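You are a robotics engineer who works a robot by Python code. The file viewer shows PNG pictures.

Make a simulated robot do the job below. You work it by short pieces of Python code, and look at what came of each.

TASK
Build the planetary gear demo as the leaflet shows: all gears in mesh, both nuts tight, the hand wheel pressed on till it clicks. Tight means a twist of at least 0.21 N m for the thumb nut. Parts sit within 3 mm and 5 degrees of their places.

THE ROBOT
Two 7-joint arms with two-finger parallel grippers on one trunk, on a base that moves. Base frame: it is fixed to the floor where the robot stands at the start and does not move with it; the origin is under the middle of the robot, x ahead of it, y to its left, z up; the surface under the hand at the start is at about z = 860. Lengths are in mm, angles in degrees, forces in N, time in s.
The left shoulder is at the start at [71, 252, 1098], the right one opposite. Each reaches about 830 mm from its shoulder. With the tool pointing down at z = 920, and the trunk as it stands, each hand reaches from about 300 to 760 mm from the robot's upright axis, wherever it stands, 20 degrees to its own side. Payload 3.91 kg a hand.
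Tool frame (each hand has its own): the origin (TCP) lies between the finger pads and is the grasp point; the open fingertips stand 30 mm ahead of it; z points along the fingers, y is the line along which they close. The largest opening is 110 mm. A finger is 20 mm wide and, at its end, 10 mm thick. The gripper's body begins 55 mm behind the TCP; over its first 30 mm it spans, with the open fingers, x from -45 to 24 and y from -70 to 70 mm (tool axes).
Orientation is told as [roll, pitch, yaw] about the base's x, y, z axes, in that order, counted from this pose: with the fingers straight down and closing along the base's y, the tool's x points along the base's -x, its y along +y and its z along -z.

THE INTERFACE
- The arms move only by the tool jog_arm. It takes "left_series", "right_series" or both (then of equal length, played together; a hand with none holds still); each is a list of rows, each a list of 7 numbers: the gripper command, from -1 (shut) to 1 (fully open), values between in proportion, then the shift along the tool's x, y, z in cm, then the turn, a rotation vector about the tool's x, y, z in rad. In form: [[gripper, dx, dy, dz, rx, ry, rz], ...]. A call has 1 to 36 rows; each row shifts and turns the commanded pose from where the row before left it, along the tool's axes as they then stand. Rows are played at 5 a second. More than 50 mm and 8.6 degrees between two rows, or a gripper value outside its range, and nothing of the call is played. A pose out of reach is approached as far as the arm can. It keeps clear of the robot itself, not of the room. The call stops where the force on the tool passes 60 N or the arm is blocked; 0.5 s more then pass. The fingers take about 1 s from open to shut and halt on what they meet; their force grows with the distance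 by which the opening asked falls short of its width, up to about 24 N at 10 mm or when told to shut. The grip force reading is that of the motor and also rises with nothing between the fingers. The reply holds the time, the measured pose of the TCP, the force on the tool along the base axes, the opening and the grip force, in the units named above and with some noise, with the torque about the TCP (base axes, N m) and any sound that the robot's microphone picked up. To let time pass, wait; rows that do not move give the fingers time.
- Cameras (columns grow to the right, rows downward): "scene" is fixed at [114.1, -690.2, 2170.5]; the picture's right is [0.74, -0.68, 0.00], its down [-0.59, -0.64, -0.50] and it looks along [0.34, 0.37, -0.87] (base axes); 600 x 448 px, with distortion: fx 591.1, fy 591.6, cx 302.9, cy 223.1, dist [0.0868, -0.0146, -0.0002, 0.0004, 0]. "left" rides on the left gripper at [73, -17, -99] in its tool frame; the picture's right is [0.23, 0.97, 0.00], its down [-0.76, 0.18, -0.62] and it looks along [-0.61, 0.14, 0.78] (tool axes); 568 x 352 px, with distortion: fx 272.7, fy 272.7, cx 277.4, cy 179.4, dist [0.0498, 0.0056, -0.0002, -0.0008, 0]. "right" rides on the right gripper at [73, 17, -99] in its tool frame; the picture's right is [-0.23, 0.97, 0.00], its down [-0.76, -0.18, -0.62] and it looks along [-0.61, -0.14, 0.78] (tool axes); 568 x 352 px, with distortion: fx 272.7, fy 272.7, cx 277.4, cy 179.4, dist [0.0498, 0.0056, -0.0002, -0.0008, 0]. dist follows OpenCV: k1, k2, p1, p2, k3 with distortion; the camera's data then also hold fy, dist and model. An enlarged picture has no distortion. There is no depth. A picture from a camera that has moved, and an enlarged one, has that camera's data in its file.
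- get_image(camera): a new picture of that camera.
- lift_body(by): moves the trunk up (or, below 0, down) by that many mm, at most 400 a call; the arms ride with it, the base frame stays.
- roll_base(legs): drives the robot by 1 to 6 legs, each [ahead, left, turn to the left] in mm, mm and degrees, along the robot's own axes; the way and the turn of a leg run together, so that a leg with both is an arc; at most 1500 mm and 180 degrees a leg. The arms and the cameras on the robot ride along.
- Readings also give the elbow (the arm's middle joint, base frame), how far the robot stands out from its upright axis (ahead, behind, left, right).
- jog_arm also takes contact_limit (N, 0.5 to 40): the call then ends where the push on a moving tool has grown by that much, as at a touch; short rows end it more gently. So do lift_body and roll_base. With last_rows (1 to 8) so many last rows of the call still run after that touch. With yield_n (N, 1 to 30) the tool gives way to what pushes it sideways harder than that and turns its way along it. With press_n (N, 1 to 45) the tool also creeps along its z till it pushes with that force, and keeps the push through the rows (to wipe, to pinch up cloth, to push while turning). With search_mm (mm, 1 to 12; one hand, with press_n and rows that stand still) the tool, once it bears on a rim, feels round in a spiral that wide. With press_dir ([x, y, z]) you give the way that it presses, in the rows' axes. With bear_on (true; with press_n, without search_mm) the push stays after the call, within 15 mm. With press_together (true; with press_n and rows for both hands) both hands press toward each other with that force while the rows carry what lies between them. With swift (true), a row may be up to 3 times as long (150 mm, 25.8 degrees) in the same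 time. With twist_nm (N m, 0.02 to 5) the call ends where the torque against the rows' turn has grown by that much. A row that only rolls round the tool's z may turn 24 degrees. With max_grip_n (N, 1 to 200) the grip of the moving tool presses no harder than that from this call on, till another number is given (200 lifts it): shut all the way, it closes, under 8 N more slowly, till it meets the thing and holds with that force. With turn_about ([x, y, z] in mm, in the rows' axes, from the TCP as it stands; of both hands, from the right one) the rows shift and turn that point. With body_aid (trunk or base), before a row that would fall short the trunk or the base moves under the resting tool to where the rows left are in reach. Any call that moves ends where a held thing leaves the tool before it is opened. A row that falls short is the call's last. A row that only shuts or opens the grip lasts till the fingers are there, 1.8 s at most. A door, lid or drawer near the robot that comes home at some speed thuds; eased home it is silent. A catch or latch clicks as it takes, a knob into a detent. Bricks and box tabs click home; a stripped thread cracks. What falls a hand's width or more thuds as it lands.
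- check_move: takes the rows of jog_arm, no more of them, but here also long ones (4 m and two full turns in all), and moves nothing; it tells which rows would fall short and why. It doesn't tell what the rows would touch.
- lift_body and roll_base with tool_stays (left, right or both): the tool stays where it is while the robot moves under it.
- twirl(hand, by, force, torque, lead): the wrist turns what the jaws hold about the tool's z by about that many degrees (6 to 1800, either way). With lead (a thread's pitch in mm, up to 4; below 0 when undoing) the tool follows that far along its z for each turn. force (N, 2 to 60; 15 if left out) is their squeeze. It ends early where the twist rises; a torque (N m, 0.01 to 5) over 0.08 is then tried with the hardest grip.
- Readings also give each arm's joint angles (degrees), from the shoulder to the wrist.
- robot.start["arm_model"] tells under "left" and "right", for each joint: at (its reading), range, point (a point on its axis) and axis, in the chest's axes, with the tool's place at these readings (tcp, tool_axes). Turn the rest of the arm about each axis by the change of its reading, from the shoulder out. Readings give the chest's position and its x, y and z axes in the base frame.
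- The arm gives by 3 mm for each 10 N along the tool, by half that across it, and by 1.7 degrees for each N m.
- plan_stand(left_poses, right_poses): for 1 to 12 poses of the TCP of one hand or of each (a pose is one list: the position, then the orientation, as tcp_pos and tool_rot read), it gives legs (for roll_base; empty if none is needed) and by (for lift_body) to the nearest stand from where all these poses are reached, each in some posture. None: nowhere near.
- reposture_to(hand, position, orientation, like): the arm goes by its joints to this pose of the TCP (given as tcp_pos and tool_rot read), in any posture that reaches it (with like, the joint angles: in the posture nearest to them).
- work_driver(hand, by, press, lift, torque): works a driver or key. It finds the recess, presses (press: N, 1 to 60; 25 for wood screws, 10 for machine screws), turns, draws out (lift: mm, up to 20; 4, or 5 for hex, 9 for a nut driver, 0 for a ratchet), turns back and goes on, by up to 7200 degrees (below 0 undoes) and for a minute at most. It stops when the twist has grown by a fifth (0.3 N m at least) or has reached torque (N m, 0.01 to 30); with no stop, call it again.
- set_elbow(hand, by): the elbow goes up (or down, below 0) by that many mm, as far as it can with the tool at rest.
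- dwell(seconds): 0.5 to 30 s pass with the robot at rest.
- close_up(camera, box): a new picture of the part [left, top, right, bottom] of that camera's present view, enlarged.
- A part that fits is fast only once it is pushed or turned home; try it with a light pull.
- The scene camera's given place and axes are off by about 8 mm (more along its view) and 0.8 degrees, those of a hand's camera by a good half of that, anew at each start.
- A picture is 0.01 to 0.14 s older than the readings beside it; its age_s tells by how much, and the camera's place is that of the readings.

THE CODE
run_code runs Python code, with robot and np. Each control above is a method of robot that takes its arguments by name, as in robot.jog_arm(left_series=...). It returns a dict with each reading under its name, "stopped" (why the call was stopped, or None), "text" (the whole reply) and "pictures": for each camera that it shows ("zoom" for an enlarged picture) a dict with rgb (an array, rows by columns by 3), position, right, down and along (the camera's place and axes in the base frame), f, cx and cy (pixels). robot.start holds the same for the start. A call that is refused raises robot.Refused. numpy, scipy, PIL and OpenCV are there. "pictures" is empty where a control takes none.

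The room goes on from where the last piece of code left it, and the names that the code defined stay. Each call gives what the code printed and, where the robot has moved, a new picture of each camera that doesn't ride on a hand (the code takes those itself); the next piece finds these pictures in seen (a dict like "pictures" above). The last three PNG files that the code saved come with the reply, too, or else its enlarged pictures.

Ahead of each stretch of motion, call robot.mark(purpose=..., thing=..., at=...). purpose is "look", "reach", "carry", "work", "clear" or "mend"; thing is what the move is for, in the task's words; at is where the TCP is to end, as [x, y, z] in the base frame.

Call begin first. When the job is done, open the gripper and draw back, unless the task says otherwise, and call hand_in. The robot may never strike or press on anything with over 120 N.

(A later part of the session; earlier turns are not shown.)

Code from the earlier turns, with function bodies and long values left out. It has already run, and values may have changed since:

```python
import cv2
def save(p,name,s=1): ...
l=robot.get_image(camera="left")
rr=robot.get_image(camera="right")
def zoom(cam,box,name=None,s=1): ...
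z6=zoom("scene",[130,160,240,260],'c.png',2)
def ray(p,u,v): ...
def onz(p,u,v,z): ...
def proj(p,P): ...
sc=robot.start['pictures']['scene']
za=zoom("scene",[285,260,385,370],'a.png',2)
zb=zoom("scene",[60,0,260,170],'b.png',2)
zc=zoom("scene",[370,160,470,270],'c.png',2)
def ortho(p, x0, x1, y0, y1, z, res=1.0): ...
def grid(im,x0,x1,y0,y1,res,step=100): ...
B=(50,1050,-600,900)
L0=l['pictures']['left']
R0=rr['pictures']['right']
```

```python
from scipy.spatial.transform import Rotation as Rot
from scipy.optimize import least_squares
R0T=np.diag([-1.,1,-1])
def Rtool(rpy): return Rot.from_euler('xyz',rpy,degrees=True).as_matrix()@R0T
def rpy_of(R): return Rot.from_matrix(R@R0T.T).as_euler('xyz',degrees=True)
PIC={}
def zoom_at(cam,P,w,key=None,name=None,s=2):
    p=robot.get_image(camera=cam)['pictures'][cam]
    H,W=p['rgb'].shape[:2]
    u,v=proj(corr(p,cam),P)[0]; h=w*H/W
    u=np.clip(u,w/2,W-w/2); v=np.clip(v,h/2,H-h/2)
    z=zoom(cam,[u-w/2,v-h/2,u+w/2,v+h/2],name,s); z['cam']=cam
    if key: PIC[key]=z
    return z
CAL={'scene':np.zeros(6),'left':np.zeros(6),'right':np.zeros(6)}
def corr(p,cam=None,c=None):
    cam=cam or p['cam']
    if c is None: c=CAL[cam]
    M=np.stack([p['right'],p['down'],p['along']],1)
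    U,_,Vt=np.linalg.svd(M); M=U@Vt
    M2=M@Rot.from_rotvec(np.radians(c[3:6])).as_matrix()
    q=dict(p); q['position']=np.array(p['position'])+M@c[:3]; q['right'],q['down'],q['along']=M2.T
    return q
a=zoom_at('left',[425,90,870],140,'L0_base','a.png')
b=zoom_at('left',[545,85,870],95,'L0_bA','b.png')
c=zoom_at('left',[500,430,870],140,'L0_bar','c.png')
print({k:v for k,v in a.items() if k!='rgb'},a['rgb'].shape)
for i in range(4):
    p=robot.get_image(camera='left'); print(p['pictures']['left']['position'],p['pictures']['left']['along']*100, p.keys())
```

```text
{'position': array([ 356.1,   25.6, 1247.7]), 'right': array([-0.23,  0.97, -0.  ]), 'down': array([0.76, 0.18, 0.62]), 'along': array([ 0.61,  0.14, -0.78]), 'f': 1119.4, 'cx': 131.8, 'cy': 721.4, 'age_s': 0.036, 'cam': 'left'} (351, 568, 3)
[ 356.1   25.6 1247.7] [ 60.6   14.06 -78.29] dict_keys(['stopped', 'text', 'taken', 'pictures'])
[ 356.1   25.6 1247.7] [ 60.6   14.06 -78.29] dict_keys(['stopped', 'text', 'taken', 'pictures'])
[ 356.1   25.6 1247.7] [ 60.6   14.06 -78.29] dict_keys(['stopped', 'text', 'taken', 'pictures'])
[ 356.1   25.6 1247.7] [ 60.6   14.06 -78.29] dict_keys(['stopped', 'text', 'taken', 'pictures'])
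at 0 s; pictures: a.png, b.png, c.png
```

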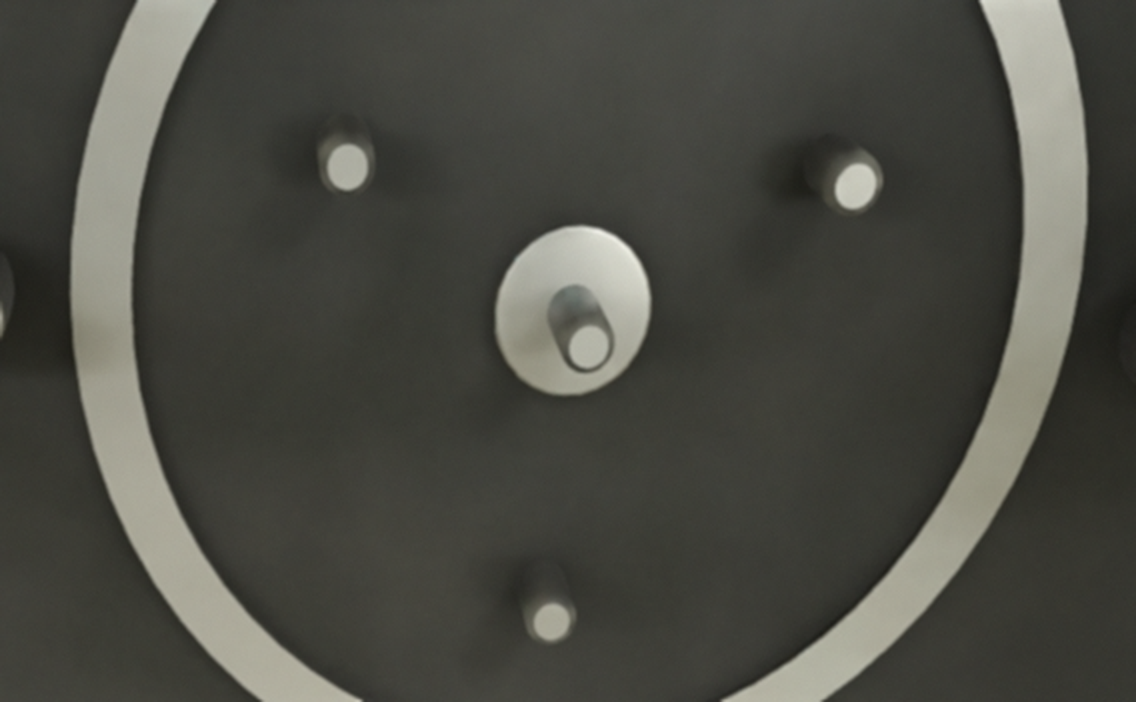

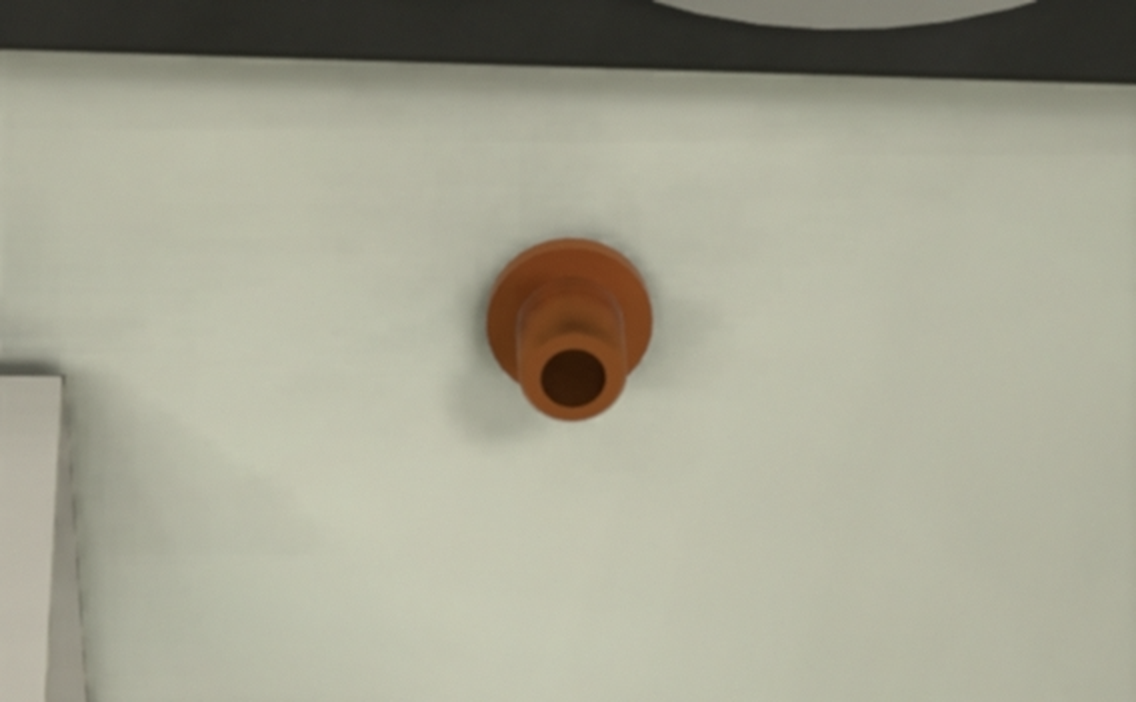

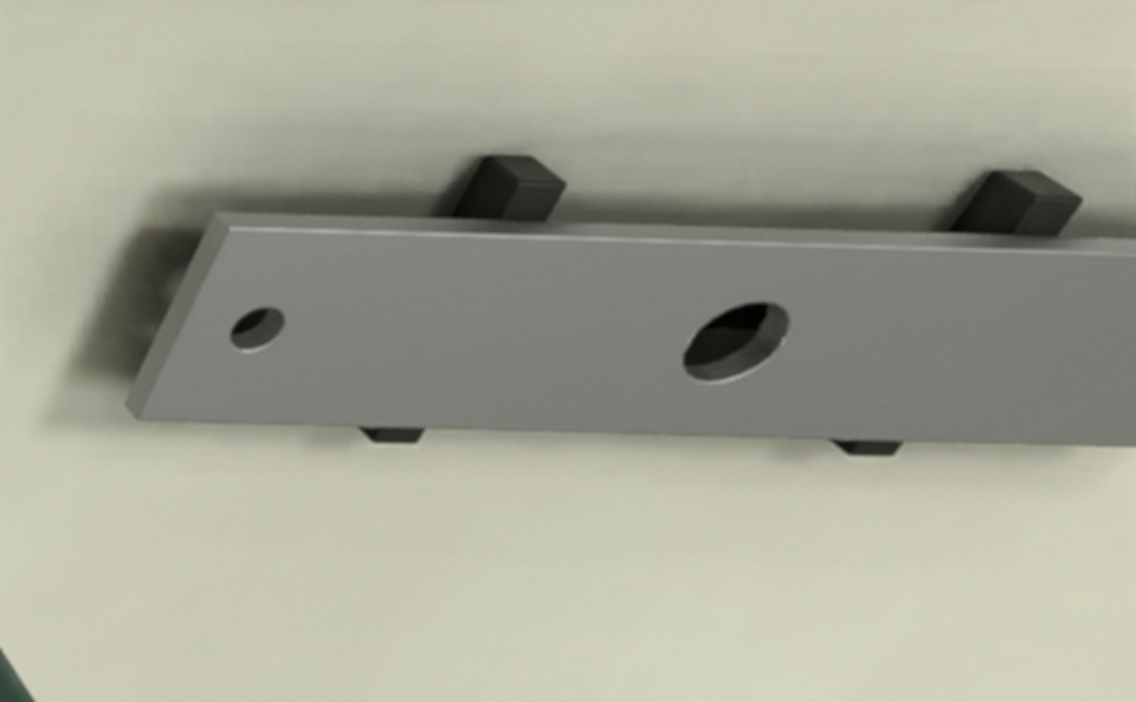

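```python
for k,z in (('S0_base',z6),('S0_parts',za),('S0_back',zc),('S0_left',zb)):
    z['cam']='scene'; PIC[k]=z
def mosaic(ps,name,cols=2,s=1):
    ims=[p['rgb'] if isinstance(p,dict) else p for p in ps]
    h=max(i.shape[0] for i in ims); w=max(i.shape[1] for i in ims)
    rows=(len(ims)+cols-1)//cols
    M=np.zeros((rows*h,cols*w,3),np.uint8)
    for i,im in enumerate(ims):
        r,c=divmod(i,cols); M[r*h:r*h+im.shape[0],c*w:c*w+im.shape[1]]=im
    save(M,name,s)
a=zoom_at('right',[505,-400,870],190,'R0_parts','a.png')
b=zoom_at('right',[490,20,870],170,'R0_base','b.png')
c=zoom_at('right',[465,-225,870],180,'R0_ring','c.png')
d=zoom_at('left',[440,90,870],240,'L0_base2')
```

```text
at 0 s; pictures: a.png, b.png, c.png
```

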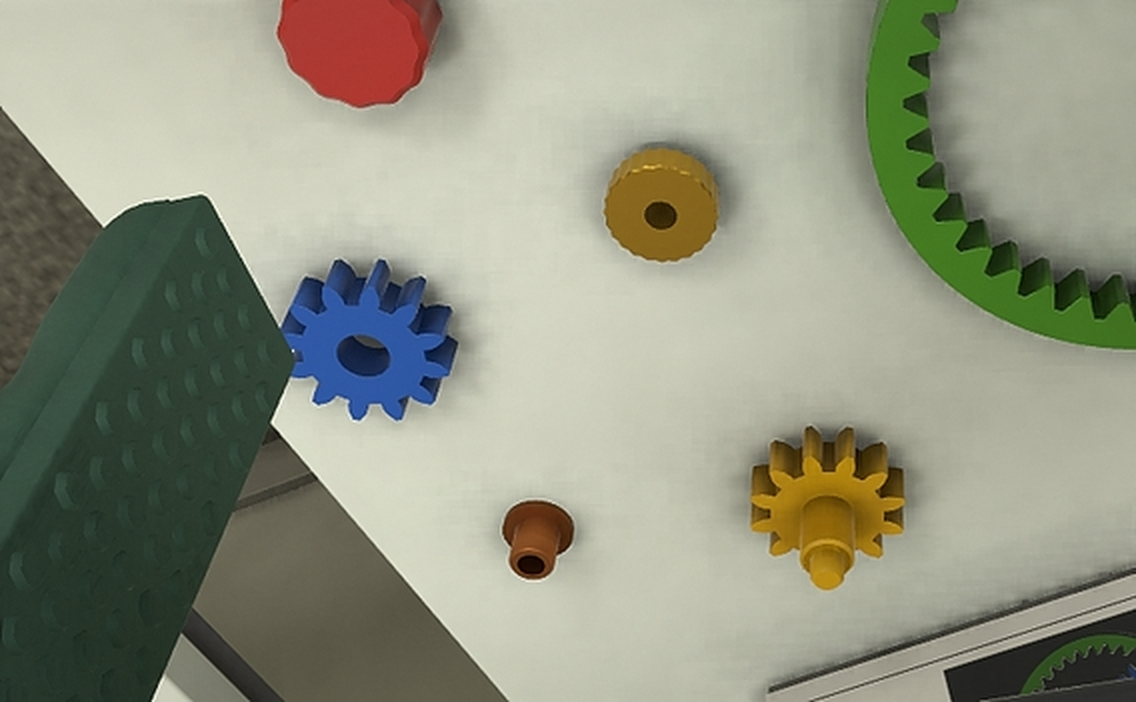

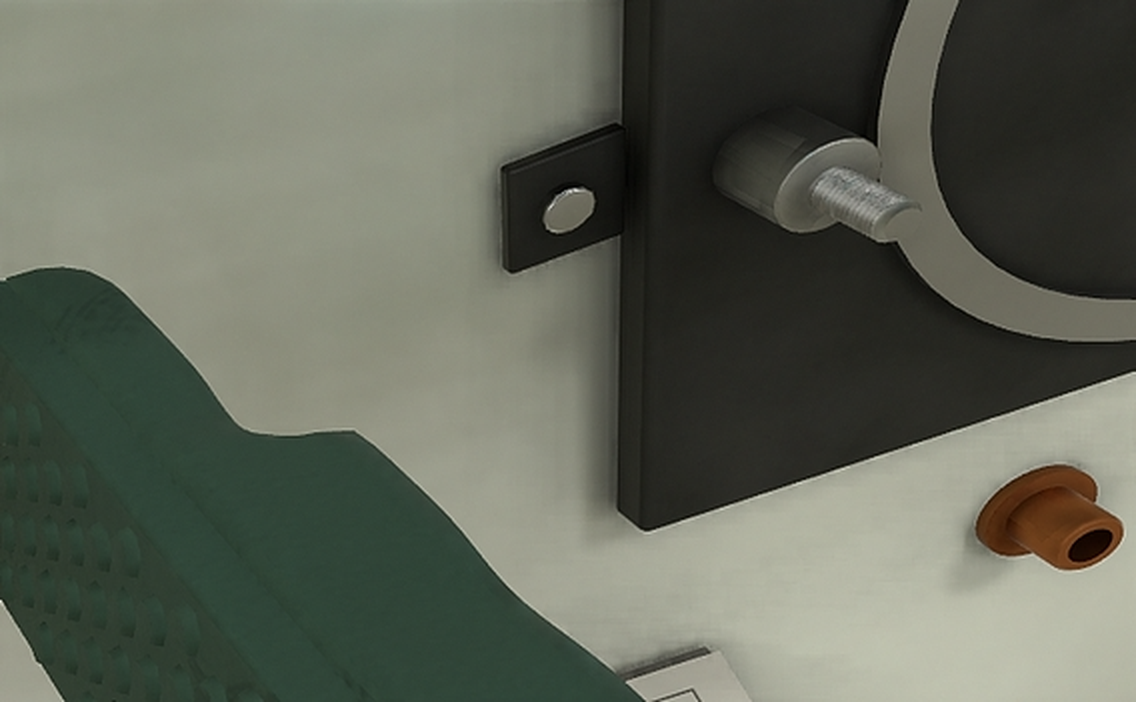

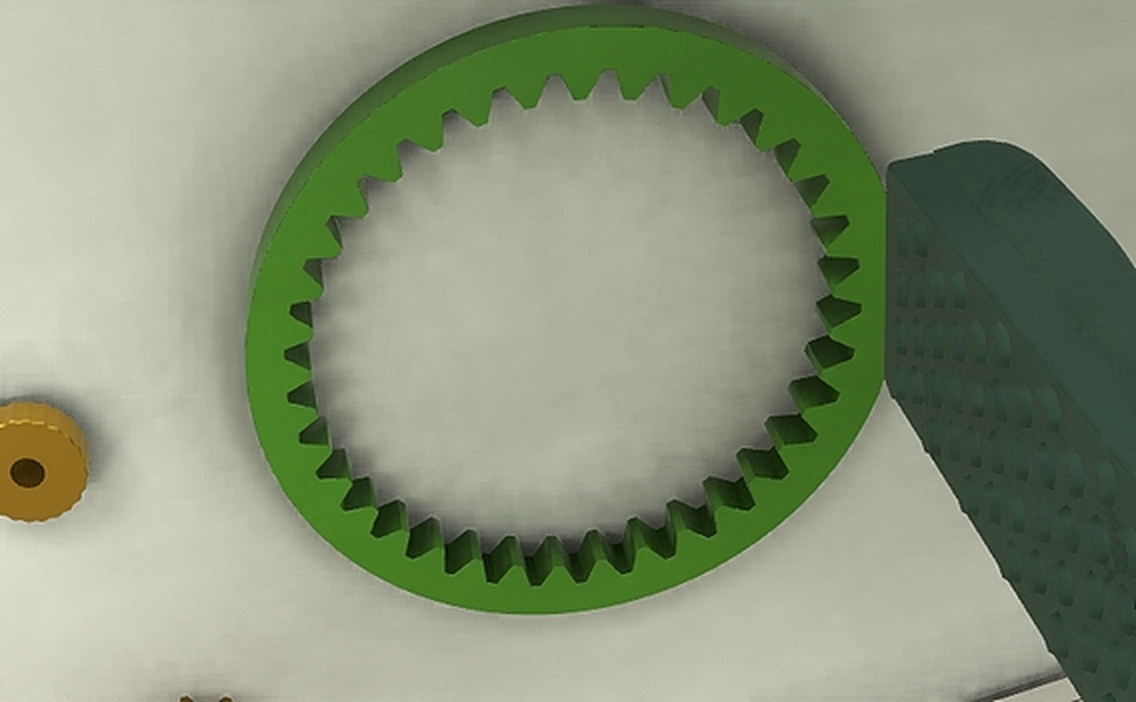

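```python
ST=dict(robot.start)
def pose(h): return np.array(ST[h+'_tcp_pos'],float),Rtool(ST[h+'_tool_rot'])
def T2B(h,p): P,R=pose(h); return P+np.array(p,float)@R.T
for h,nm in (('left','a.png'),('right','b.png')):
    ims=[]
    for sy in (-1,1):
        z=zoom_at(h,T2B(h,[0,55*sy,15]),140,h+'_f%d'%sy)
        im=cv2.resize(z['rgb'],None,fx=2,fy=2,interpolation=cv2.INTER_CUBIC)
        for pt in ([10,55*sy,30],[-10,55*sy,30],[10,55*sy,0],[-10,55*sy,0],[10,65*sy,30]):
            u,v=proj(z,T2B(h,pt))[0]*2+.5; cv2.circle(im,(int(u),int(v)),3,(255,0,0),-1)
        ims.append(np.clip(im.astype(float)*1.5,0,255).astype(np.uint8))
    mosaic(ims,nm,1)
save(PIC['L0_base2'],'c.png',2)
```

```text
at 0 s; pictures: a.png, b.png, c.png
```

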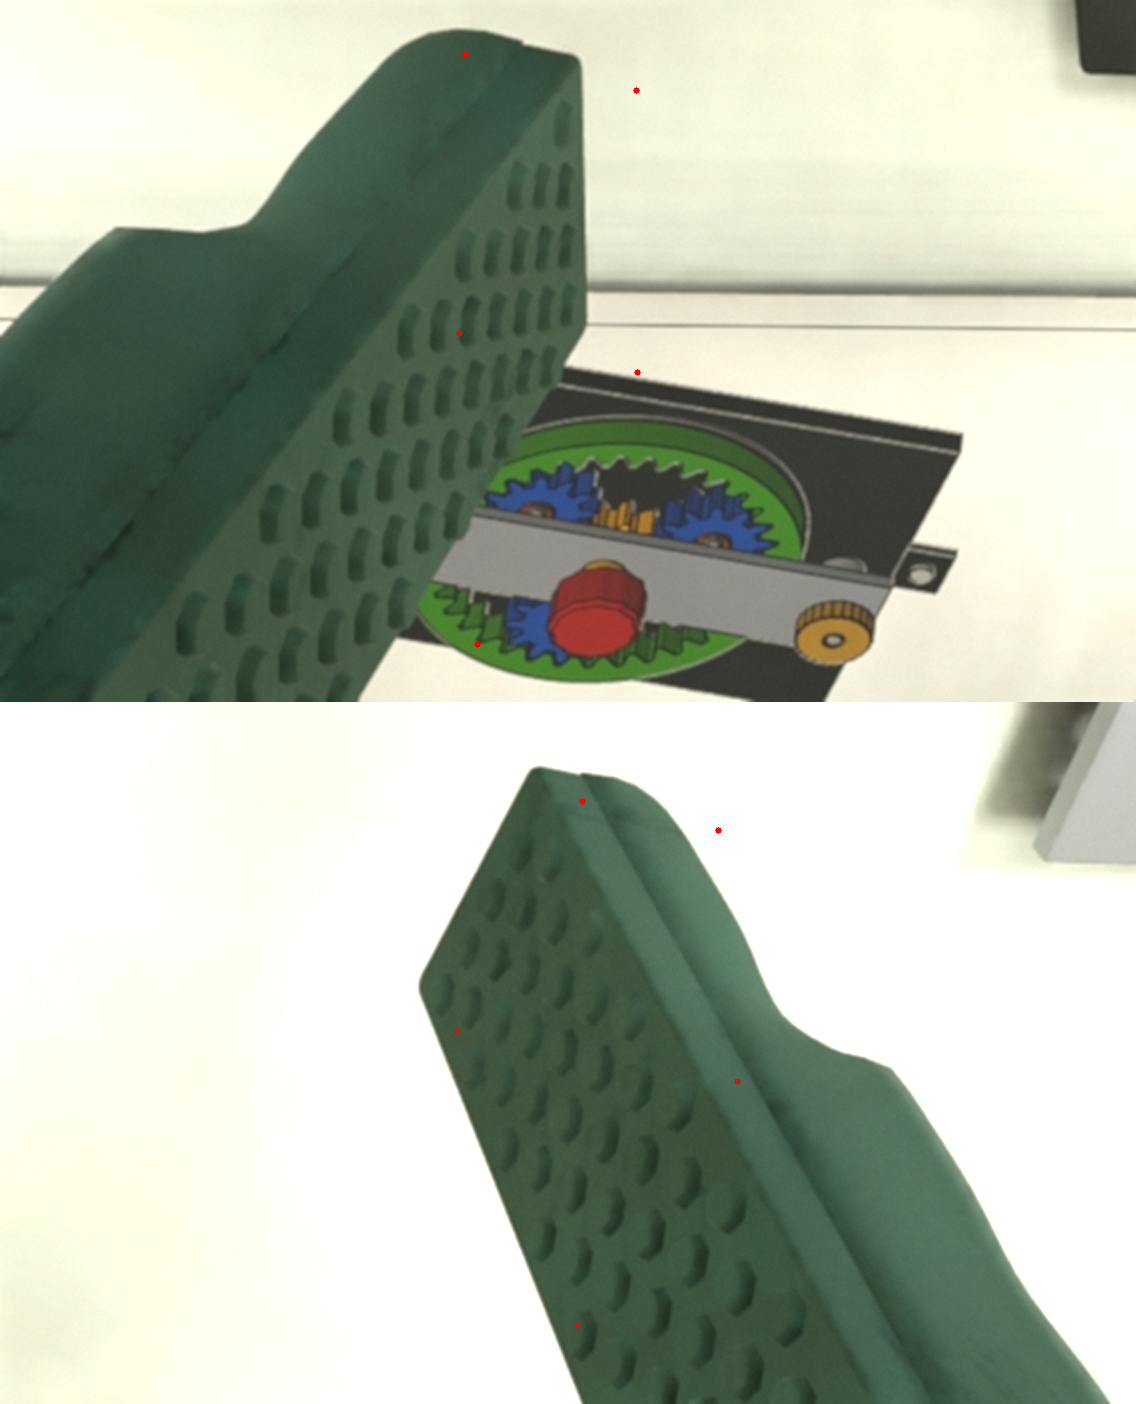

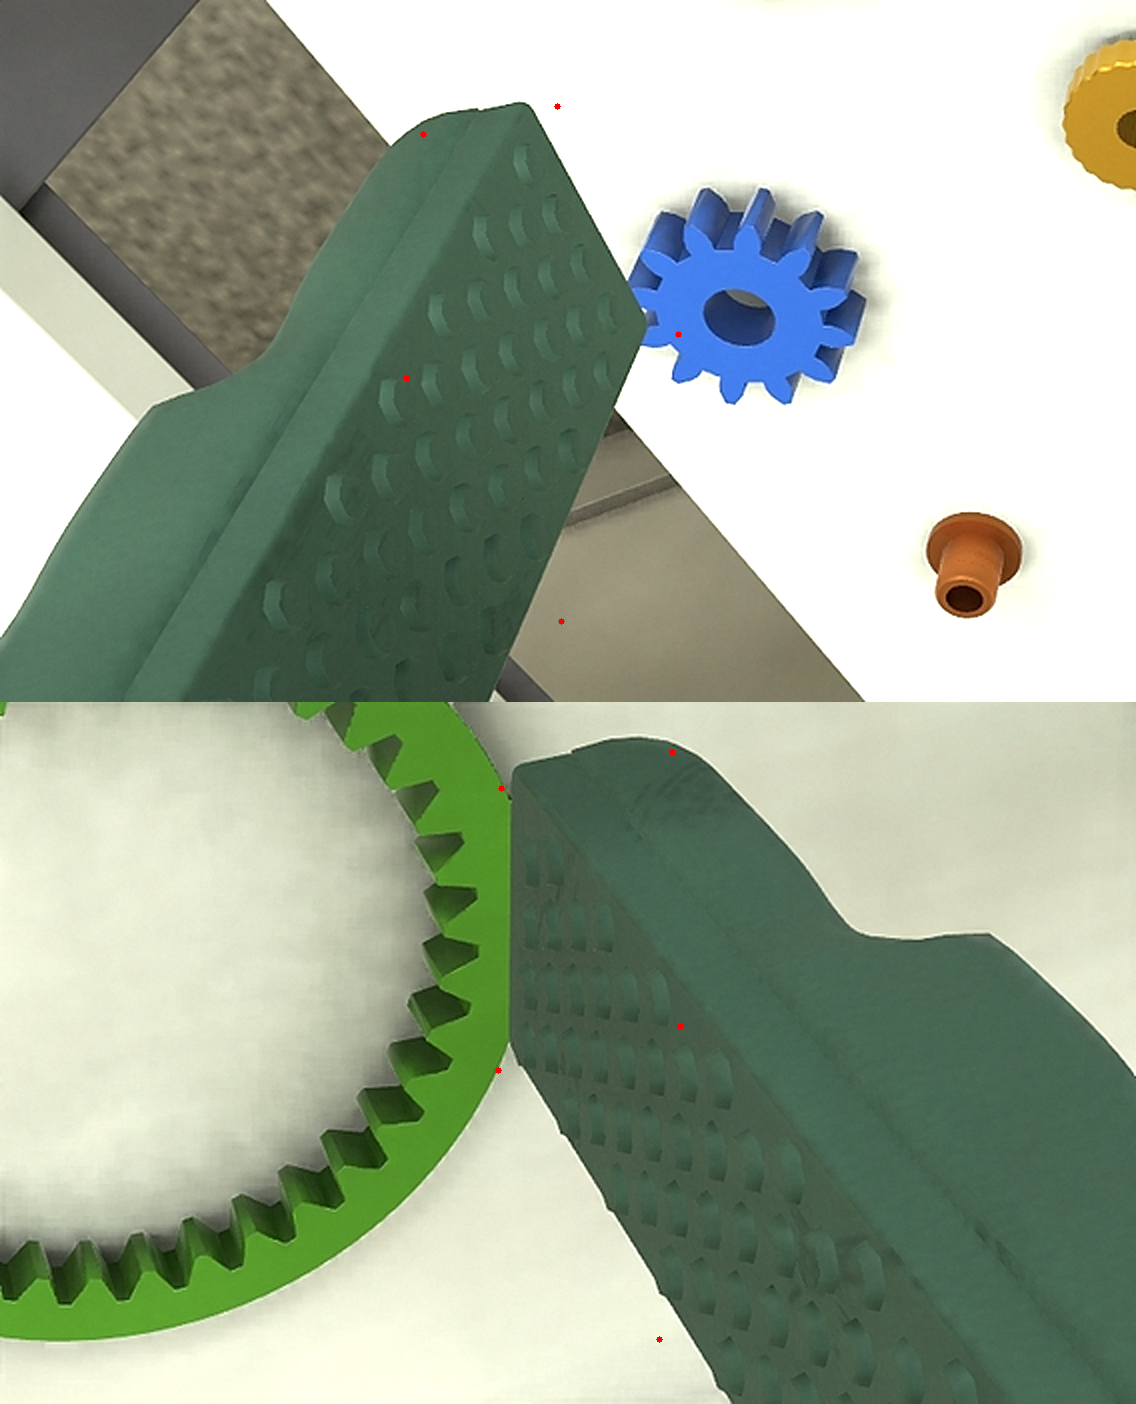

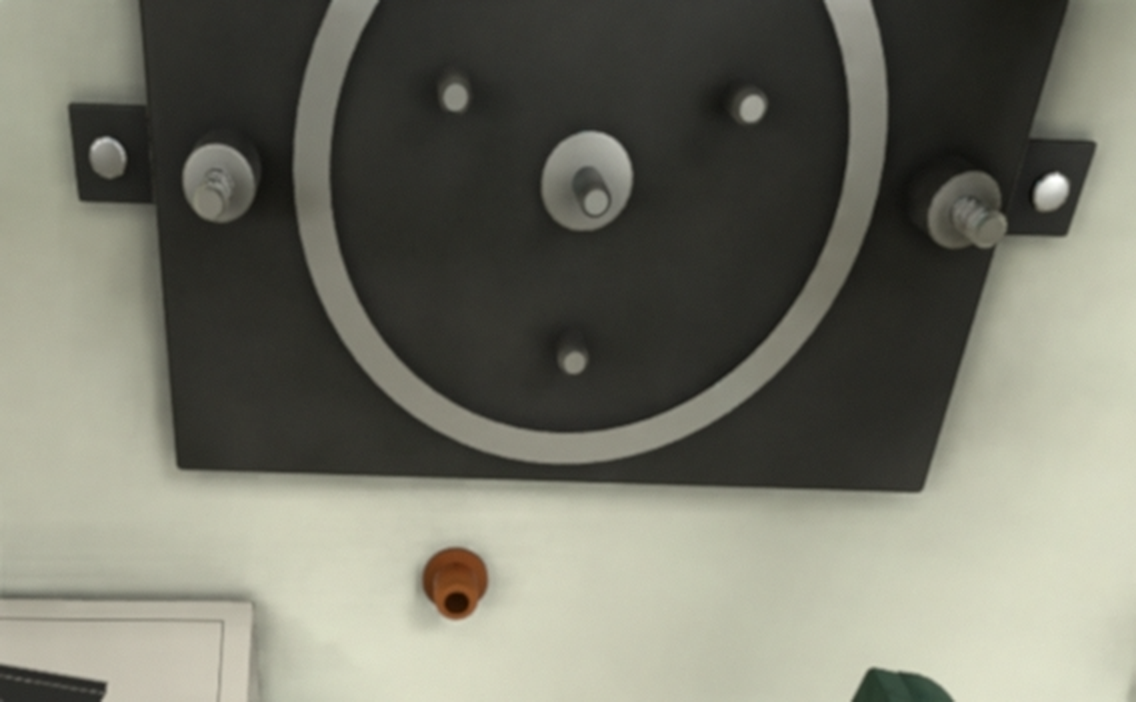

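```python
OBS=[]  # (pic key, point name, u2, v2, sigma px(2x))
def ob(k,sig=1.5,**kw):
    for n,(u,v) in kw.items(): OBS.append((k,n,(u-.5)/2,(v-.5)/2,sig/2))
ob('S0_base',bA=(845,122),p1=(583,242),p2=(336,328),p3=(529,459),pc=(480,330),wash=(491,370))
ob('S0_base',3,bAf=(851,150),cFR=(993,377),leafL=(1052,245))
ob('L0_base',p1=(551,621),p2=(855,186),p3=(347,167),pc=(589,346),wash=(573,311))
ob('L0_bA',bA=(573,378)); ob('L0_bA',3,bAf=(570,325))
ob('R0_base',bA=(1090,547),scrR=(569,211)); ob('R0_base',3,bAf=(1039,511),cFR=(648,530),leafL=(712,650),sR=(897,223),shR=(829,186))
ob('L0_base2',2,cFR=(178,468),leafL=(252,602),scrR=(107,158),sR=(208,203),shR=(219,183))
ob('S0_parts',bB=(834,381),n1=(376,450),pl1=(674,629),sunT=(622,120))
ob('R0_parts',bB=(531,564),n1=(660,215),pl1=(362,355),sunT=(827,577))
ob('S0_parts',3,leafR=(911,91)); ob('R0_parts',3,leafR=(768,690))
FOBS=[] # (pic, hand pose, width, sx, sy, u,v)
def fob(k,h,sy,a,b):
    for sx,(u,v) in ((1,a),(-1,b)): FOBS.append((k,pose(h),110.0,sx,sy,(u-.5)/2,(v-.5)/2))
fob('left_f-1','left',-1,(581,57),(587,328)); fob('left_f1','left',1,(536,62),(418,286))
fob('right_f-1','right',-1,(526,99),(648,324)); fob('right_f1','right',1,(513,63),(510,341))
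PT={}
ZPRI={'bAf':(862,4)}
def tri(n):
    A=np.zeros((3,3)); b=np.zeros(3)
    for k,m,u,v,s in OBS:
        if m==n:
            o,d=ray(corr(PIC[k]),u,v); M=np.eye(3)-np.outer(d,d); A+=M; b+=M@o
    A[2,2]+=1e-4; b[2]+=1e-4*880
    return np.linalg.solve(A,b)
def grp(k): return k.split('_')[0]
def BA(verbose=True,extra=None,sp=0.2,sr=0.04):
    names=sorted({o[1] for o in OBS})
    for n in names:
        if n not in PT: PT[n]=tri(n)
    cams=['scene','left','right']
    G=sorted({grp(o[0]) for o in OBS if PIC[o[0]]['cam']!='scene'})
    x0=np.concatenate([CAL[c] for c in cams]+[[10,0,30]]+[PT[n] for n in names]+[np.zeros(6*len(G))])
    keys=sorted({o[0] for o in OBS})
    by={k:[o for o in OBS if o[0]==k] for k in keys}
    def unpack(x):
        return {c:x[6*i:6*i+6] for i,c in enumerate(cams)},x[18:21],{n:x[21+3*i:24+3*i] for i,n in enumerate(names)},{g:x[21+3*len(names)+6*i:27+3*len(names)+6*i] for i,g in enumerate(G)}
    def f(x,rep=False):
        C,F,P,D=unpack(x); r=[]
        for k in keys:
            p=PIC[k]; q=corr(p,c=C[p['cam']]+D.get(grp(k),0))
            e=proj(q,[P[o[1]] for o in by[k]])-np.array([o[2:4] for o in by[k]])
            if rep: print(k,' '.join('%s(%.1f,%.1f)'%(o[1],*(2*ee)) for o,ee in zip(by[k],e)))
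            r.append((e/np.array([o[4] for o in by[k]])[:,None]).ravel())
        for k,(P0,R),w,sx,sy,u,v in FOBS:
            p=PIC[k]; q=corr(p,c=C[p['cam']])
            e=proj(q,P0+R@np.array([sx*F[0],sy*(w/2+F[1]),F[2]]))[0]-[u,v]
            if rep: print(k,2*e,end='; ')
            r.append(e/2.0)
        r.append(C['scene']/[10,10,20,1,1,1])
        for c in cams[1:]: r.append(C[c]/[4,4,4,.45,.45,.45])
        r.append((F-[10,0,30])/[.5,.5,.7])
        for g in G: r.append(D[g]/[sp,sp,sp,sr,sr,sr])
        for n,(z,s) in ZPRI.items():
            if n in P: r.append([(P[n][2]-z)/s])
        r.append([(P[n][2]-880)/100 for n in names])
        r.append([(P['p1'][2]-P['p2'][2])/.05,(P['p1'][2]-P['p3'][2])/.05])
        if extra: r.append(extra(P))
        return np.concatenate(r)
    s=least_squares(f,x0,x_scale='jac')
    C,F,P,D=unpack(s.x); CAL.update(C); PT.update(P)
    sd=np.sqrt(np.diag(np.linalg.inv(s.jac.T@s.jac))); Cs,Fs,Ps,_=unpack(sd)
    if verbose: f(s.x,True)
    print('\ncost',2*s.cost,len(s.fun)-len(s.x),'F',F)
    for c in cams: print(c,C[c],'+-',Cs[c])
    for n in names: print(n,P[n],'+-',Ps[n])
    return D
BA();
```

```text
L0_bA bA(-0.2,0.4) bAf(0.9,-1.3)
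L0_base p1(-0.3,0.0) p2(0.1,-0.2) p3(0.3,-0.2) pc(-0.2,0.5) wash(0.1,-0.1)
L0_base2 cFR(0.1,0.2) leafL(-0.5,-0.0) scrR(-0.1,0.1) sR(0.2,-0.4) shR(-0.2,0.2)
R0_base bA(0.3,-0.8) scrR(0.0,-0.1) bAf(0.0,2.6) cFR(-0.8,0.6) leafL(-1.4,-0.9) sR(-0.1,0.7) shR(0.0,-0.5)
R0_parts bB(0.1,0.1) n1(-0.1,-0.1) pl1(-0.1,-0.2) sunT(0.3,0.2) leafR(0.2,0.2)
S0_base bA(0.5,0.2) p1(-0.5,-0.3) p2(0.5,-0.2) p3(0.7,0.1) pc(-0.9,0.6) wash(0.3,-0.2) bAf(0.6,0.6) cFR(-1.5,0.0) leafL(-1.6,-2.6)
S0_parts bB(-0.0,0.2) n1(0.0,-0.1) pl1(0.1,-0.2) sunT(0.0,0.4) leafR(0.0,0.2)
left_f-1 [-0.01 -0.76]; left_f-1 [0.16 0.75]; left_f1 [-0.79  0.68]; left_f1 [ 0.9 -0.9]; right_f-1 [ 0.01 -1.06]; right_f-1 [-0.02 -1.1 ]; right_f1 [-0.17  0.02]; right_f1 [0.32 2.37]; 
cost 11.916884226020123 61 F [ 9.6   0.2  29.96]
scene [ 3.13  7.06 12.88 -0.67  0.84 -0.05] +- [7.43 7.96 8.58 0.32 0.31 0.18]
left [ 3.15  2.04 -0.24 -0.26 -0.03  0.19] +- [1.   0.93 1.27 0.32 0.33 0.14]
right [ 1.08  1.13  3.56  0.21 -0.1   0.08] +- [0.57 0.84 1.24 0.27 0.19 0.11]
bA [548.7   89.63 877.6 ] +- [2.19 1.78 2.75]
bAf [548.86  89.87 862.43] +- [2.27 1.89 2.84]
bB [ 572.78 -431.75  878.61] +- [3.25 2.38 3.77]
cFR [526.68  -2.55 871.45] +- [2.06 1.5  2.64]
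leafL [571.06  25.81 862.94] +- [2.41 1.73 2.94]
leafR [ 660.25 -380.7   862.96] +- [4.03 2.13 4.3 ]
n1 [ 464.78 -358.58  876.16] +- [2.58 1.74 4.24]
p1 [464.2  100.53 889.74] +- [1.66 1.53 2.82]
p2 [395.99 124.07 889.74] +- [1.43 1.53 2.82]
p3 [409.93  53.28 889.74] +- [1.45 1.21 2.82]
pc [423.43  92.8  895.49] +- [1.47 1.38 3.  ]
pl1 [ 489.55 -451.75  875.62] +- [2.69 2.57 3.86]
sR [441.83  -0.22 909.3 ] +- [1.48 1.16 2.06]
scrR [447.82 -31.46 866.36] +- [1.69 1.32 2.29]
shR [441.49   0.16 890.43] +- [1.57 1.25 2.2 ]
sunT [ 576.99 -340.5   901.33] +- [3.22 1.6  3.63]
wash [423.    92.52 875.38] +- [1.57 1.51 3.13]
at 0 s; pictures: none, as the robot has not moved
```

```python
from scipy.spatial.transform import Slerp
GW={'left':110.,'right':110.}
def gcmd(w): return float(np.clip(w/55.-1,-1,1))
def blend(pts,rad):
    pts=[np.array(p,float) for p in pts]; out=[pts[0]]
    for i in range(1,len(pts)-1):
        a,b,c=pts[i-1],pts[i],pts[i+1]; la=np.linalg.norm(a-b); lc=np.linalg.norm(c-b)
        if la<1e-6 or lc<1e-6: continue
        ra=min(rad,la*(0.5 if i>1 else 0.6)); rc=min(rad,lc*(0.5 if i<len(pts)-2 else 0.6))
        p0=b+(a-b)/la*ra; p2=b+(c-b)/lc*rc
        for t in np.linspace(0,1,16): out.append((1-t)**2*p0+2*t*(1-t)*b+t*t*p2)
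    out.append(pts[-1]); out=np.array(out)
    s=np.concatenate([[0],np.cumsum(np.linalg.norm(np.diff(out,axis=0),axis=1))])
    return out,s
def ease(t,a=0.3):
    t=np.clip(t,0,1); v=1/(1-a)
    return np.where(t<a,v*t*t/(2*a),np.where(t>1-a,1-v*(1-t)**2/(2*a),v*(t-a/2)))
def plan(h,via,rpy=None,w=None,n=None,step=36,rad=50,rspan=(0,1),wspan=(0,0.8),start=None,nmin=3):
    P,R=start or pose(h)
    if rpy is not None and np.isscalar(rpy): rpy=[0,0,rpy]
    e0=rpy_of(R); e1=e0 if rpy is None else np.array(rpy,float)
    e0=e0.copy()
    if abs(e1[2]-e0[2])>270: e0[2]+=360*np.sign(e1[2]-e0[2])
    pts,s=blend([P]+list(via),rad)
    ang=np.linalg.norm(e1-e0)
    if n is None: n=int(max(nmin,np.ceil(s[-1]/step/0.7),np.ceil(ang/8.0/0.7/(rspan[1]-rspan[0]))))
    t=np.arange(1,n+1)/n
    ss=ease(t)*s[-1]; Ps=np.stack([np.interp(ss,s,pts[:,i]) for i in range(3)],1)
    fr=ease((t-rspan[0])/(rspan[1]-rspan[0]))
    w0=GW[h]; w1=w0 if w is None else w
    ws=w0+(w1-w0)*np.clip((t-wspan[0])/(wspan[1]-wspan[0]),0,1)
    rows=[]
    for i in range(n):
        Ri=Rtool(e0+(e1-e0)*fr[i])
        rows.append([gcmd(ws[i])]+list(map(float,R.T@(Ps[i]-P)/10))+list(map(float,Rot.from_matrix(R.T@Ri).as_rotvec())))
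        P,R=Ps[i],Ri
    return rows
def show(r,hs=('left','right')):
    for h in hs:
        if h+'_tcp_pos' in r: print(h,r[h+'_tcp_pos'],r[h+'_tool_rot'],'F',r[h+'_wrist_force'],'T',r[h+'_ft_torque'],'w',r[h+'_width'],'g',r[h+'_finger_force'],'q',r[h+'_joint angles'])
    ex={k:v for k,v in r.items() if k not in robot.start and k!='pictures'}
    print('  t',r.get('time'),'stopped:',r['stopped'],ex if ex else '')
def upd(r,hs=('left','right')):
    ST.update({k:v for k,v in r.items() if k!='pictures'}); show(r,hs); return r
def jog(left=None,right=None,**kw):
    a={}
    if left is not None and right is not None:
        n=max(len(left),len(right))
        left=left+[[left[-1][0],0,0,0,0,0,0]]*(n-len(left)); right=right+[[right[-1][0],0,0,0,0,0,0]]*(n-len(right))
    for h,rows in (('left',left),('right',right)):
        if rows is not None: a[h+'_series']=rows
    r=robot.jog_arm(**a,**kw)
    for k,rows in a.items(): GW[k[:-7]]=(rows[-1][0]+1)*55
    return upd(r,[k[:-7] for k in a])
def J(h,rows,**kw): return jog(**{h:rows},**kw)
def still(h,n=1,w=None): return [[gcmd(GW[h] if w is None else w),0,0,0,0,0,0]]*n
def chk(h,rows):
    r=robot.check_move(**{h+'_series':rows}); print(h,len(rows),r['text'])
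sc['cam']='scene'; S=corr(sc)
bk=np.array([0.977,0.214,0]); ed=np.array([0.214,-0.977,0])
for nm,base,(u,v) in (('TL',PT['leafL'],(266,82)),('TR',PT['leafR'],(425,166))):
    o,d=ray(S,u,v); t=((base-o)@ed)/(d@ed); P=o+t*d; print(nm,P,(P-base)@bk)
Z=corr(PIC['S0_back']); print('bC',onz(Z,344,243.5,878),onz(Z,339.5,255,862),'n2',onz(Z,289,128,875),'foot',onz(Z,267,228,861))
chk('left',plan('left',[[549,90,950]],12,40))
chk('right',plan('right',[[573,-432,950]],12,40))
chk('right',plan('right',[[573,-432,896],[500,-200,1000],[410,53,905]],45,40,n=36))
chk('left',plan('left',[[549,90,896],[396,124,905],[250,450,1150]],45,40,n=36))
```

```text
TL [ 717.68   57.93 1118.85] 150.11776005819647
TR [ 810.45 -347.8  1120.76] 153.7852808822694
bC [ 860.66 -384.65  878.  ] [ 861.69 -384.32  862.  ] n2 [ 900.56 -304.97  875.  ] foot [ 843.55 -340.67  861.  ]
left 10 every row is in reach
right 14 every row is in reach
right 36 right hand would fall short: row 26, 27, 28, 29, 30, 31, 32, 33, 34, 35 (row 26: joint 2 at its end (1 is at the shoulder); short by 34.0 mm and 2.0 degrees; another posture of the arm reaches the last pose; with body_aid the robot looks for a place from which the rows are in reach)
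left 36 left hand would fall short: row 28, 29, 30, 31, 32, 33, 34, 35 (row 28: joint 1, 6 at its end (1 is at the shoulder); short by 5.0 mm and 0.0 degrees; another posture of the arm reaches the last pose; with body_aid the robot looks for a place from which the rows are in reach)
at 0 s; pictures: scene
```

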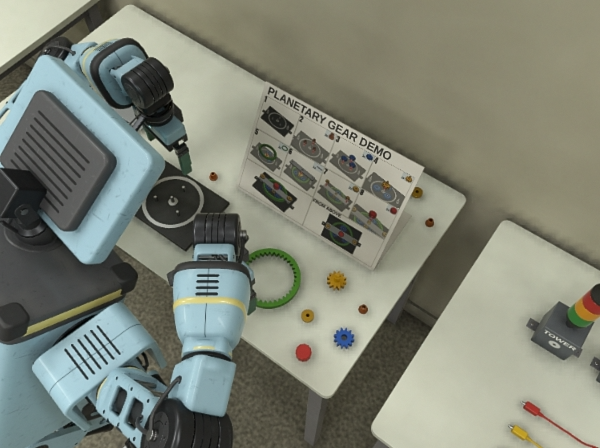

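```python
AM=robot.start['arm_model']
def fk(h,q,chest=None):
    m=AM[h]; Cp,Ca=chest or (np.array(ST['chest position']),np.array(ST['chest axes']).T)
    R=np.eye(3); t=np.zeros(3); pts=[]
    for i in range(7):
        p=np.array(m['point'][i]); a=np.array(m['axis'][i]); a=a/np.linalg.norm(a)
        pts.append(R@p+t)
        Ri=cv2.Rodrigues(a*np.radians(q[i]-m['at'][i]))[0]
        t=R@(p-Ri@p)+t; R=R@Ri
    return Cp+Ca@(R@np.array(m['tcp'])+t),Ca@R@np.array(m['tool_axes']).T,Cp+np.array(pts)@Ca.T
def ik(h,P,rpy,q0,wq=0.02,chest=None,ez=None):
    Rt=Rtool([0,0,rpy] if np.isscalar(rpy) else rpy); rg=np.array(AM[h]['range']); q0=np.clip(np.array(q0,float),rg[:,0]+1,rg[:,1]-1)
    def f(q):
        p,R,pts=fk(h,q,chest)
        return np.concatenate([p-P,200*cv2.Rodrigues(R@Rt.T)[0].ravel(),wq*(q-q0),[0 if ez is None else 0.1*(pts[3][2]-ez)]])
    s=least_squares(f,q0,bounds=(rg[:,0],rg[:,1]))
    return s.x,np.linalg.norm(s.fun[:6]),fk(h,s.x,chest)[2][3]
print(fk('right',ST['right_joint angles'])[0])
for P,yaw in (([573,-432,950],12),([573,-432,896],12),([410,53,905],45),([410,53,905],12),([464,100,905],60),([423,93,1000],60)):
    for ez in (1050,1120,1200):
        q,e,el=ik('right',np.array(P,float),yaw,[70,40,-40,90,120,-60,40],ez=ez); print(P,yaw,q.round(0),round(e,1),el.round(0))
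```

```text
[ 327.01 -280.68 1141.67]
[573, -432, 950] 12 [ 103.   53.  -55.   78.   75. -108.    7.] 0.0 [ 286. -502. 1050.]
[573, -432, 950] 12 [126.  57. -92.  78.  93. -94.   9.] 0.0 [ 276. -514. 1119.]
[573, -432, 950] 12 [ 151.   51. -133.   78.  113.  -77.    5.] 0.0 [ 276. -495. 1198.]
[573, -432, 896] 12 [103.  55. -66.  78.  79. -98.   8.] 0.0 [ 276. -510. 1050.]
[573, -432, 896] 12 [ 127.   57. -104.   78.   96.  -83.    9.] 0.0 [ 277. -513. 1118.]
[573, -432, 896] 12 [ 150.   47. -144.   78.  118.  -66.    3.] 0.0 [ 290. -483. 1197.]
[410, 53, 905] 45 [111.   5. -81. 100.  82. -99.  49.] 0.0 [ 401. -252. 1050.]
[410, 53, 905] 45 [124.   6. -95. 100.  93. -85.  49.] 0.0 [ 404. -255. 1120.]
[410, 53, 905] 45 [ 139.    2. -110.  101.  107.  -69.   46.] 0.0 [ 389. -237. 1199.]
[410, 53, 905] 12 [111.   5. -81. 100.  82. -99.  82.] 0.0 [ 401. -252. 1050.]
[410, 53, 905] 12 [124.   6. -95. 100.  93. -85.  82.] 0.0 [ 404. -255. 1120.]
[410, 53, 905] 12 [ 139.    2. -110.  101.  107.  -69.   79.] 0.0 [ 389. -237. 1199.]
[464, 100, 905] 60 [111.  -4. -79.  81.  79. -99.  23.] 0.0 [ 397. -198. 1050.]
[464, 100, 905] 60 [124.  -4. -96.  81.  95. -85.  24.] 0.0 [ 400. -201. 1119.]
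[464, 100, 905] 60 [ 140.   -8. -115.   81.  116.  -68.   19.] 0.0 [ 381. -179. 1198.]
[423, 93, 1000] 60 [ 112.   -6.  -65.   88.   80. -115.   31.] 0.2 [ 397. -188. 1064.]
[423, 93, 1000] 60 [ 123.   -3.  -77.   88.   92. -103.   32.] 0.0 [ 401. -207. 1120.]
[423, 93, 1000] 60 [138.  -1. -94.  88. 108. -87.  29.] 0.0 [ 387. -213. 1199.]
at 0 s; pictures: none, as the robot has not moved
```

```python
qB,e,el=ik('right',np.array([573,-432,965.]),12,[120,55,-85,78,90,-97,8],ez=1140); print(qB,e)
q0=np.array(ST['right_joint angles'])
for t in np.linspace(0,1,9):
    p,R,pts=fk('right',q0+(qB-q0)*t); print(p.round(0),rpy_of(R).round(0),pts[3].round(0),pts[5].round(0))
```

```text
[ 132.73   56.4  -100.03   77.47   96.75  -92.24    8.59] 0.0018791273756361782
[ 327. -281. 1142.] [-0. -0.  0.] [ 104. -494. 1325.] [ 327. -280. 1332.]
[ 350. -357. 1151.] [ 8. -5. -9.] [  65. -531. 1280.] [ 328. -382. 1338.]
[ 365. -424. 1133.] [ 17.  -7. -15.] [  47. -560. 1224.] [ 329. -472. 1314.]
[ 386. -469. 1092.] [ 24.  -7. -18.] [  54. -578. 1167.] [ 344. -535. 1265.]
[ 416. -484. 1042.] [ 27.  -5. -16.] [  84. -584. 1120.] [ 378. -563. 1210.]
[ 456. -474.  995.] [ 27.  -4. -11.] [ 130. -580. 1090.] [ 429. -557. 1163.]
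[ 497. -451.  962.] [23. -3. -3.] [ 184. -565. 1083.] [ 485. -524. 1137.]
[ 537. -432.  950.] [14. -2.  5.] [ 235. -542. 1101.] [ 535. -478. 1135.]
[ 573. -432.  965.] [-0.  0. 12.] [ 275. -512. 1139.] [ 573. -432. 1155.]
at 0 s; pictures: none, as the robot has not moved
```

```python
robot.mark(purpose="reach",thing="first bush",at=[549,90,897])
r=J('left',plan('left',[[549,90,1000],[549,90,930]],12,44))
a=zoom_at('left',PT['bA']-[0,0,8],120,'L1_bA','a.png')
save(robot.get_image(camera='left')['pictures']['left'],'b.png',2)
```

```text
left [548.2, 90.7, 931.4] [0.1, 0.2, 12.0] F [-0.2, -0.7, 0.5] T [0.01, -0.04, -0.02] w 43.9 g 0.0 q [126.1, 22.8, -95.0, 87.3, 96.0, -87.9, 76.1]
  t 2.5 stopped: None {"left joints allow a turn about the tool's z of": [240.0, -90.0]}
at 3 s; pictures: scene, a.png, b.png
```

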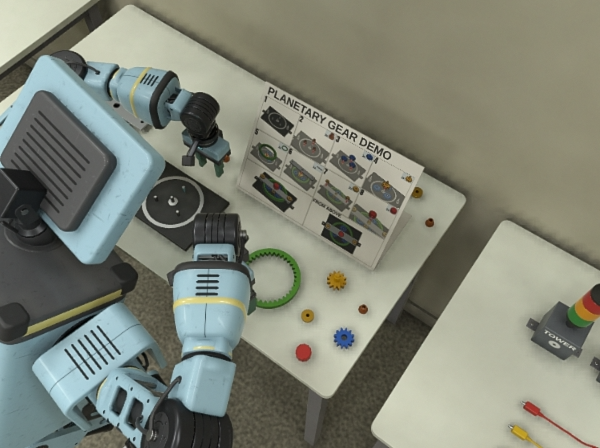

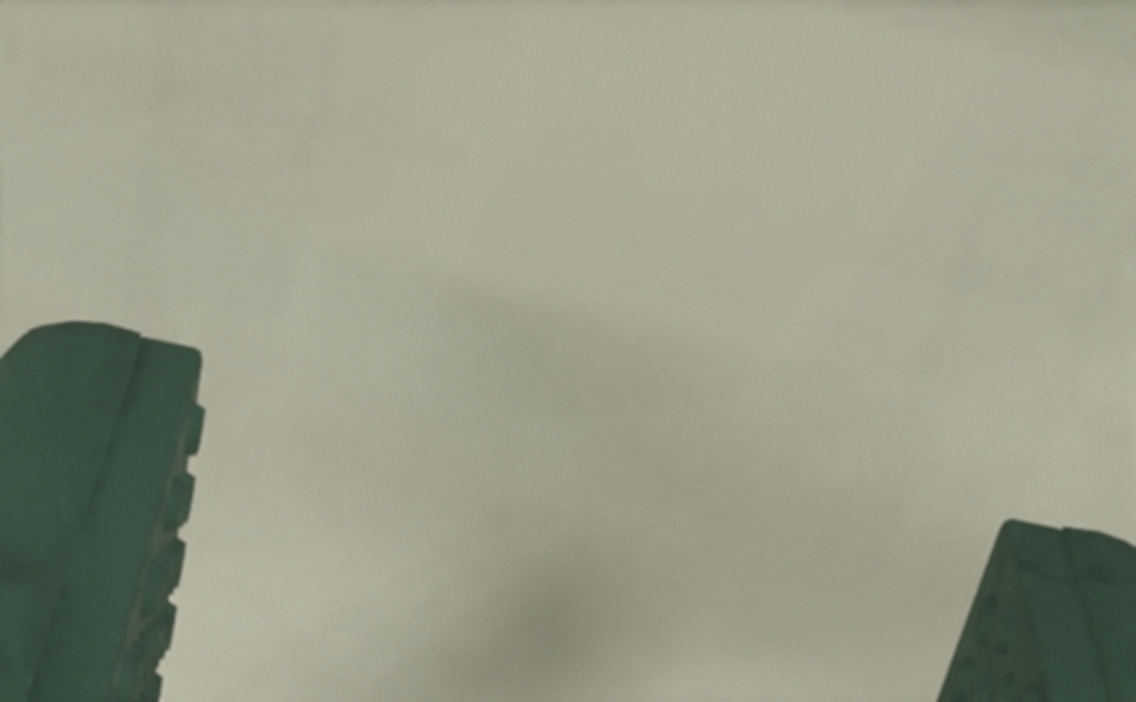

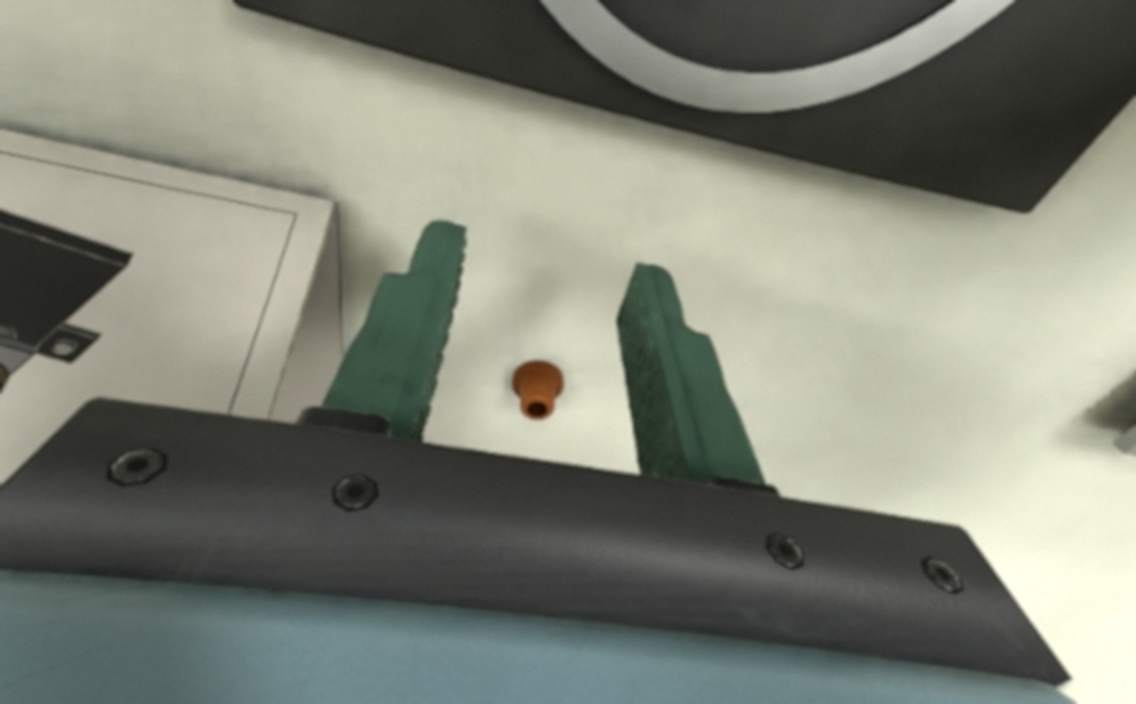

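```python
print(r['text'])
p=robot.get_image(camera='left')['pictures']['left']; p['cam']='left'; PIC['L1_full']=p
P=onz(corr(p),269,192,862); print(P, onz(corr(p),268.5,204.5,878))
a=zoom_at('left',P+[0,0,8],95,'L1_bA','a.png')
b=zoom_at('scene',P+[0,0,8],100,'S1_bA','b.png')
c=zoom_at('left',[482,215,871],140,'L1_c1'); d=zoom_at('left',[550,10,865],200,'L1_c2')
mosaic([c,d],'c.png',1,2)
```

```text
time: 2.5
left_tcp_pos: [548.2, 90.7, 931.4]
left_tool_rot: [0.1, 0.2, 12.0]
left_wrist_force: [-0.2, -0.7, 0.5]
left_ft_torque: [0.01, -0.04, -0.02]
left_width: 43.9
left_finger_force: 0.0
left_joint angles: [126.1, 22.8, -95.0, 87.3, 96.0, -87.9, 76.1]
left_elbow: [388.6, 350.0, 1130.9]
right_tcp_pos: [328.2, -281.4, 1142.4]
right_tool_rot: [0.1, 0.0, 0.0]
right_wrist_force: [-0.5, 0.2, 0.1]
right_ft_torque: [0.04, -0.01, 0.01]
right_width: 110.2
right_finger_force: 0.1
right_joint angles: [27.8, 130.4, 33.9, 125.2, 139.2, -87.1, 47.3]
right_elbow: [105.6, -495.6, 1323.8]
left joints allow a turn about the tool's z of: [240.0, -90.0]
trunk travel left (down, up): [-363.0, 152.0]
robot x, y, heading: [1.8, 0.7, 0.3]
stands out: [598.0, 303.0, 421.0, 574.0]
chest position: [54.5, 0.2, 1107.3]
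chest axes: [[0.8667, 0.0, -0.4988], [0.0, 1.0, 0.0], [0.4988, 0.0, 0.8667]]
[616.11 117.16 862.  ] [614.97 116.57 878.  ]
at 3 s; pictures: a.png, b.png, c.png
```

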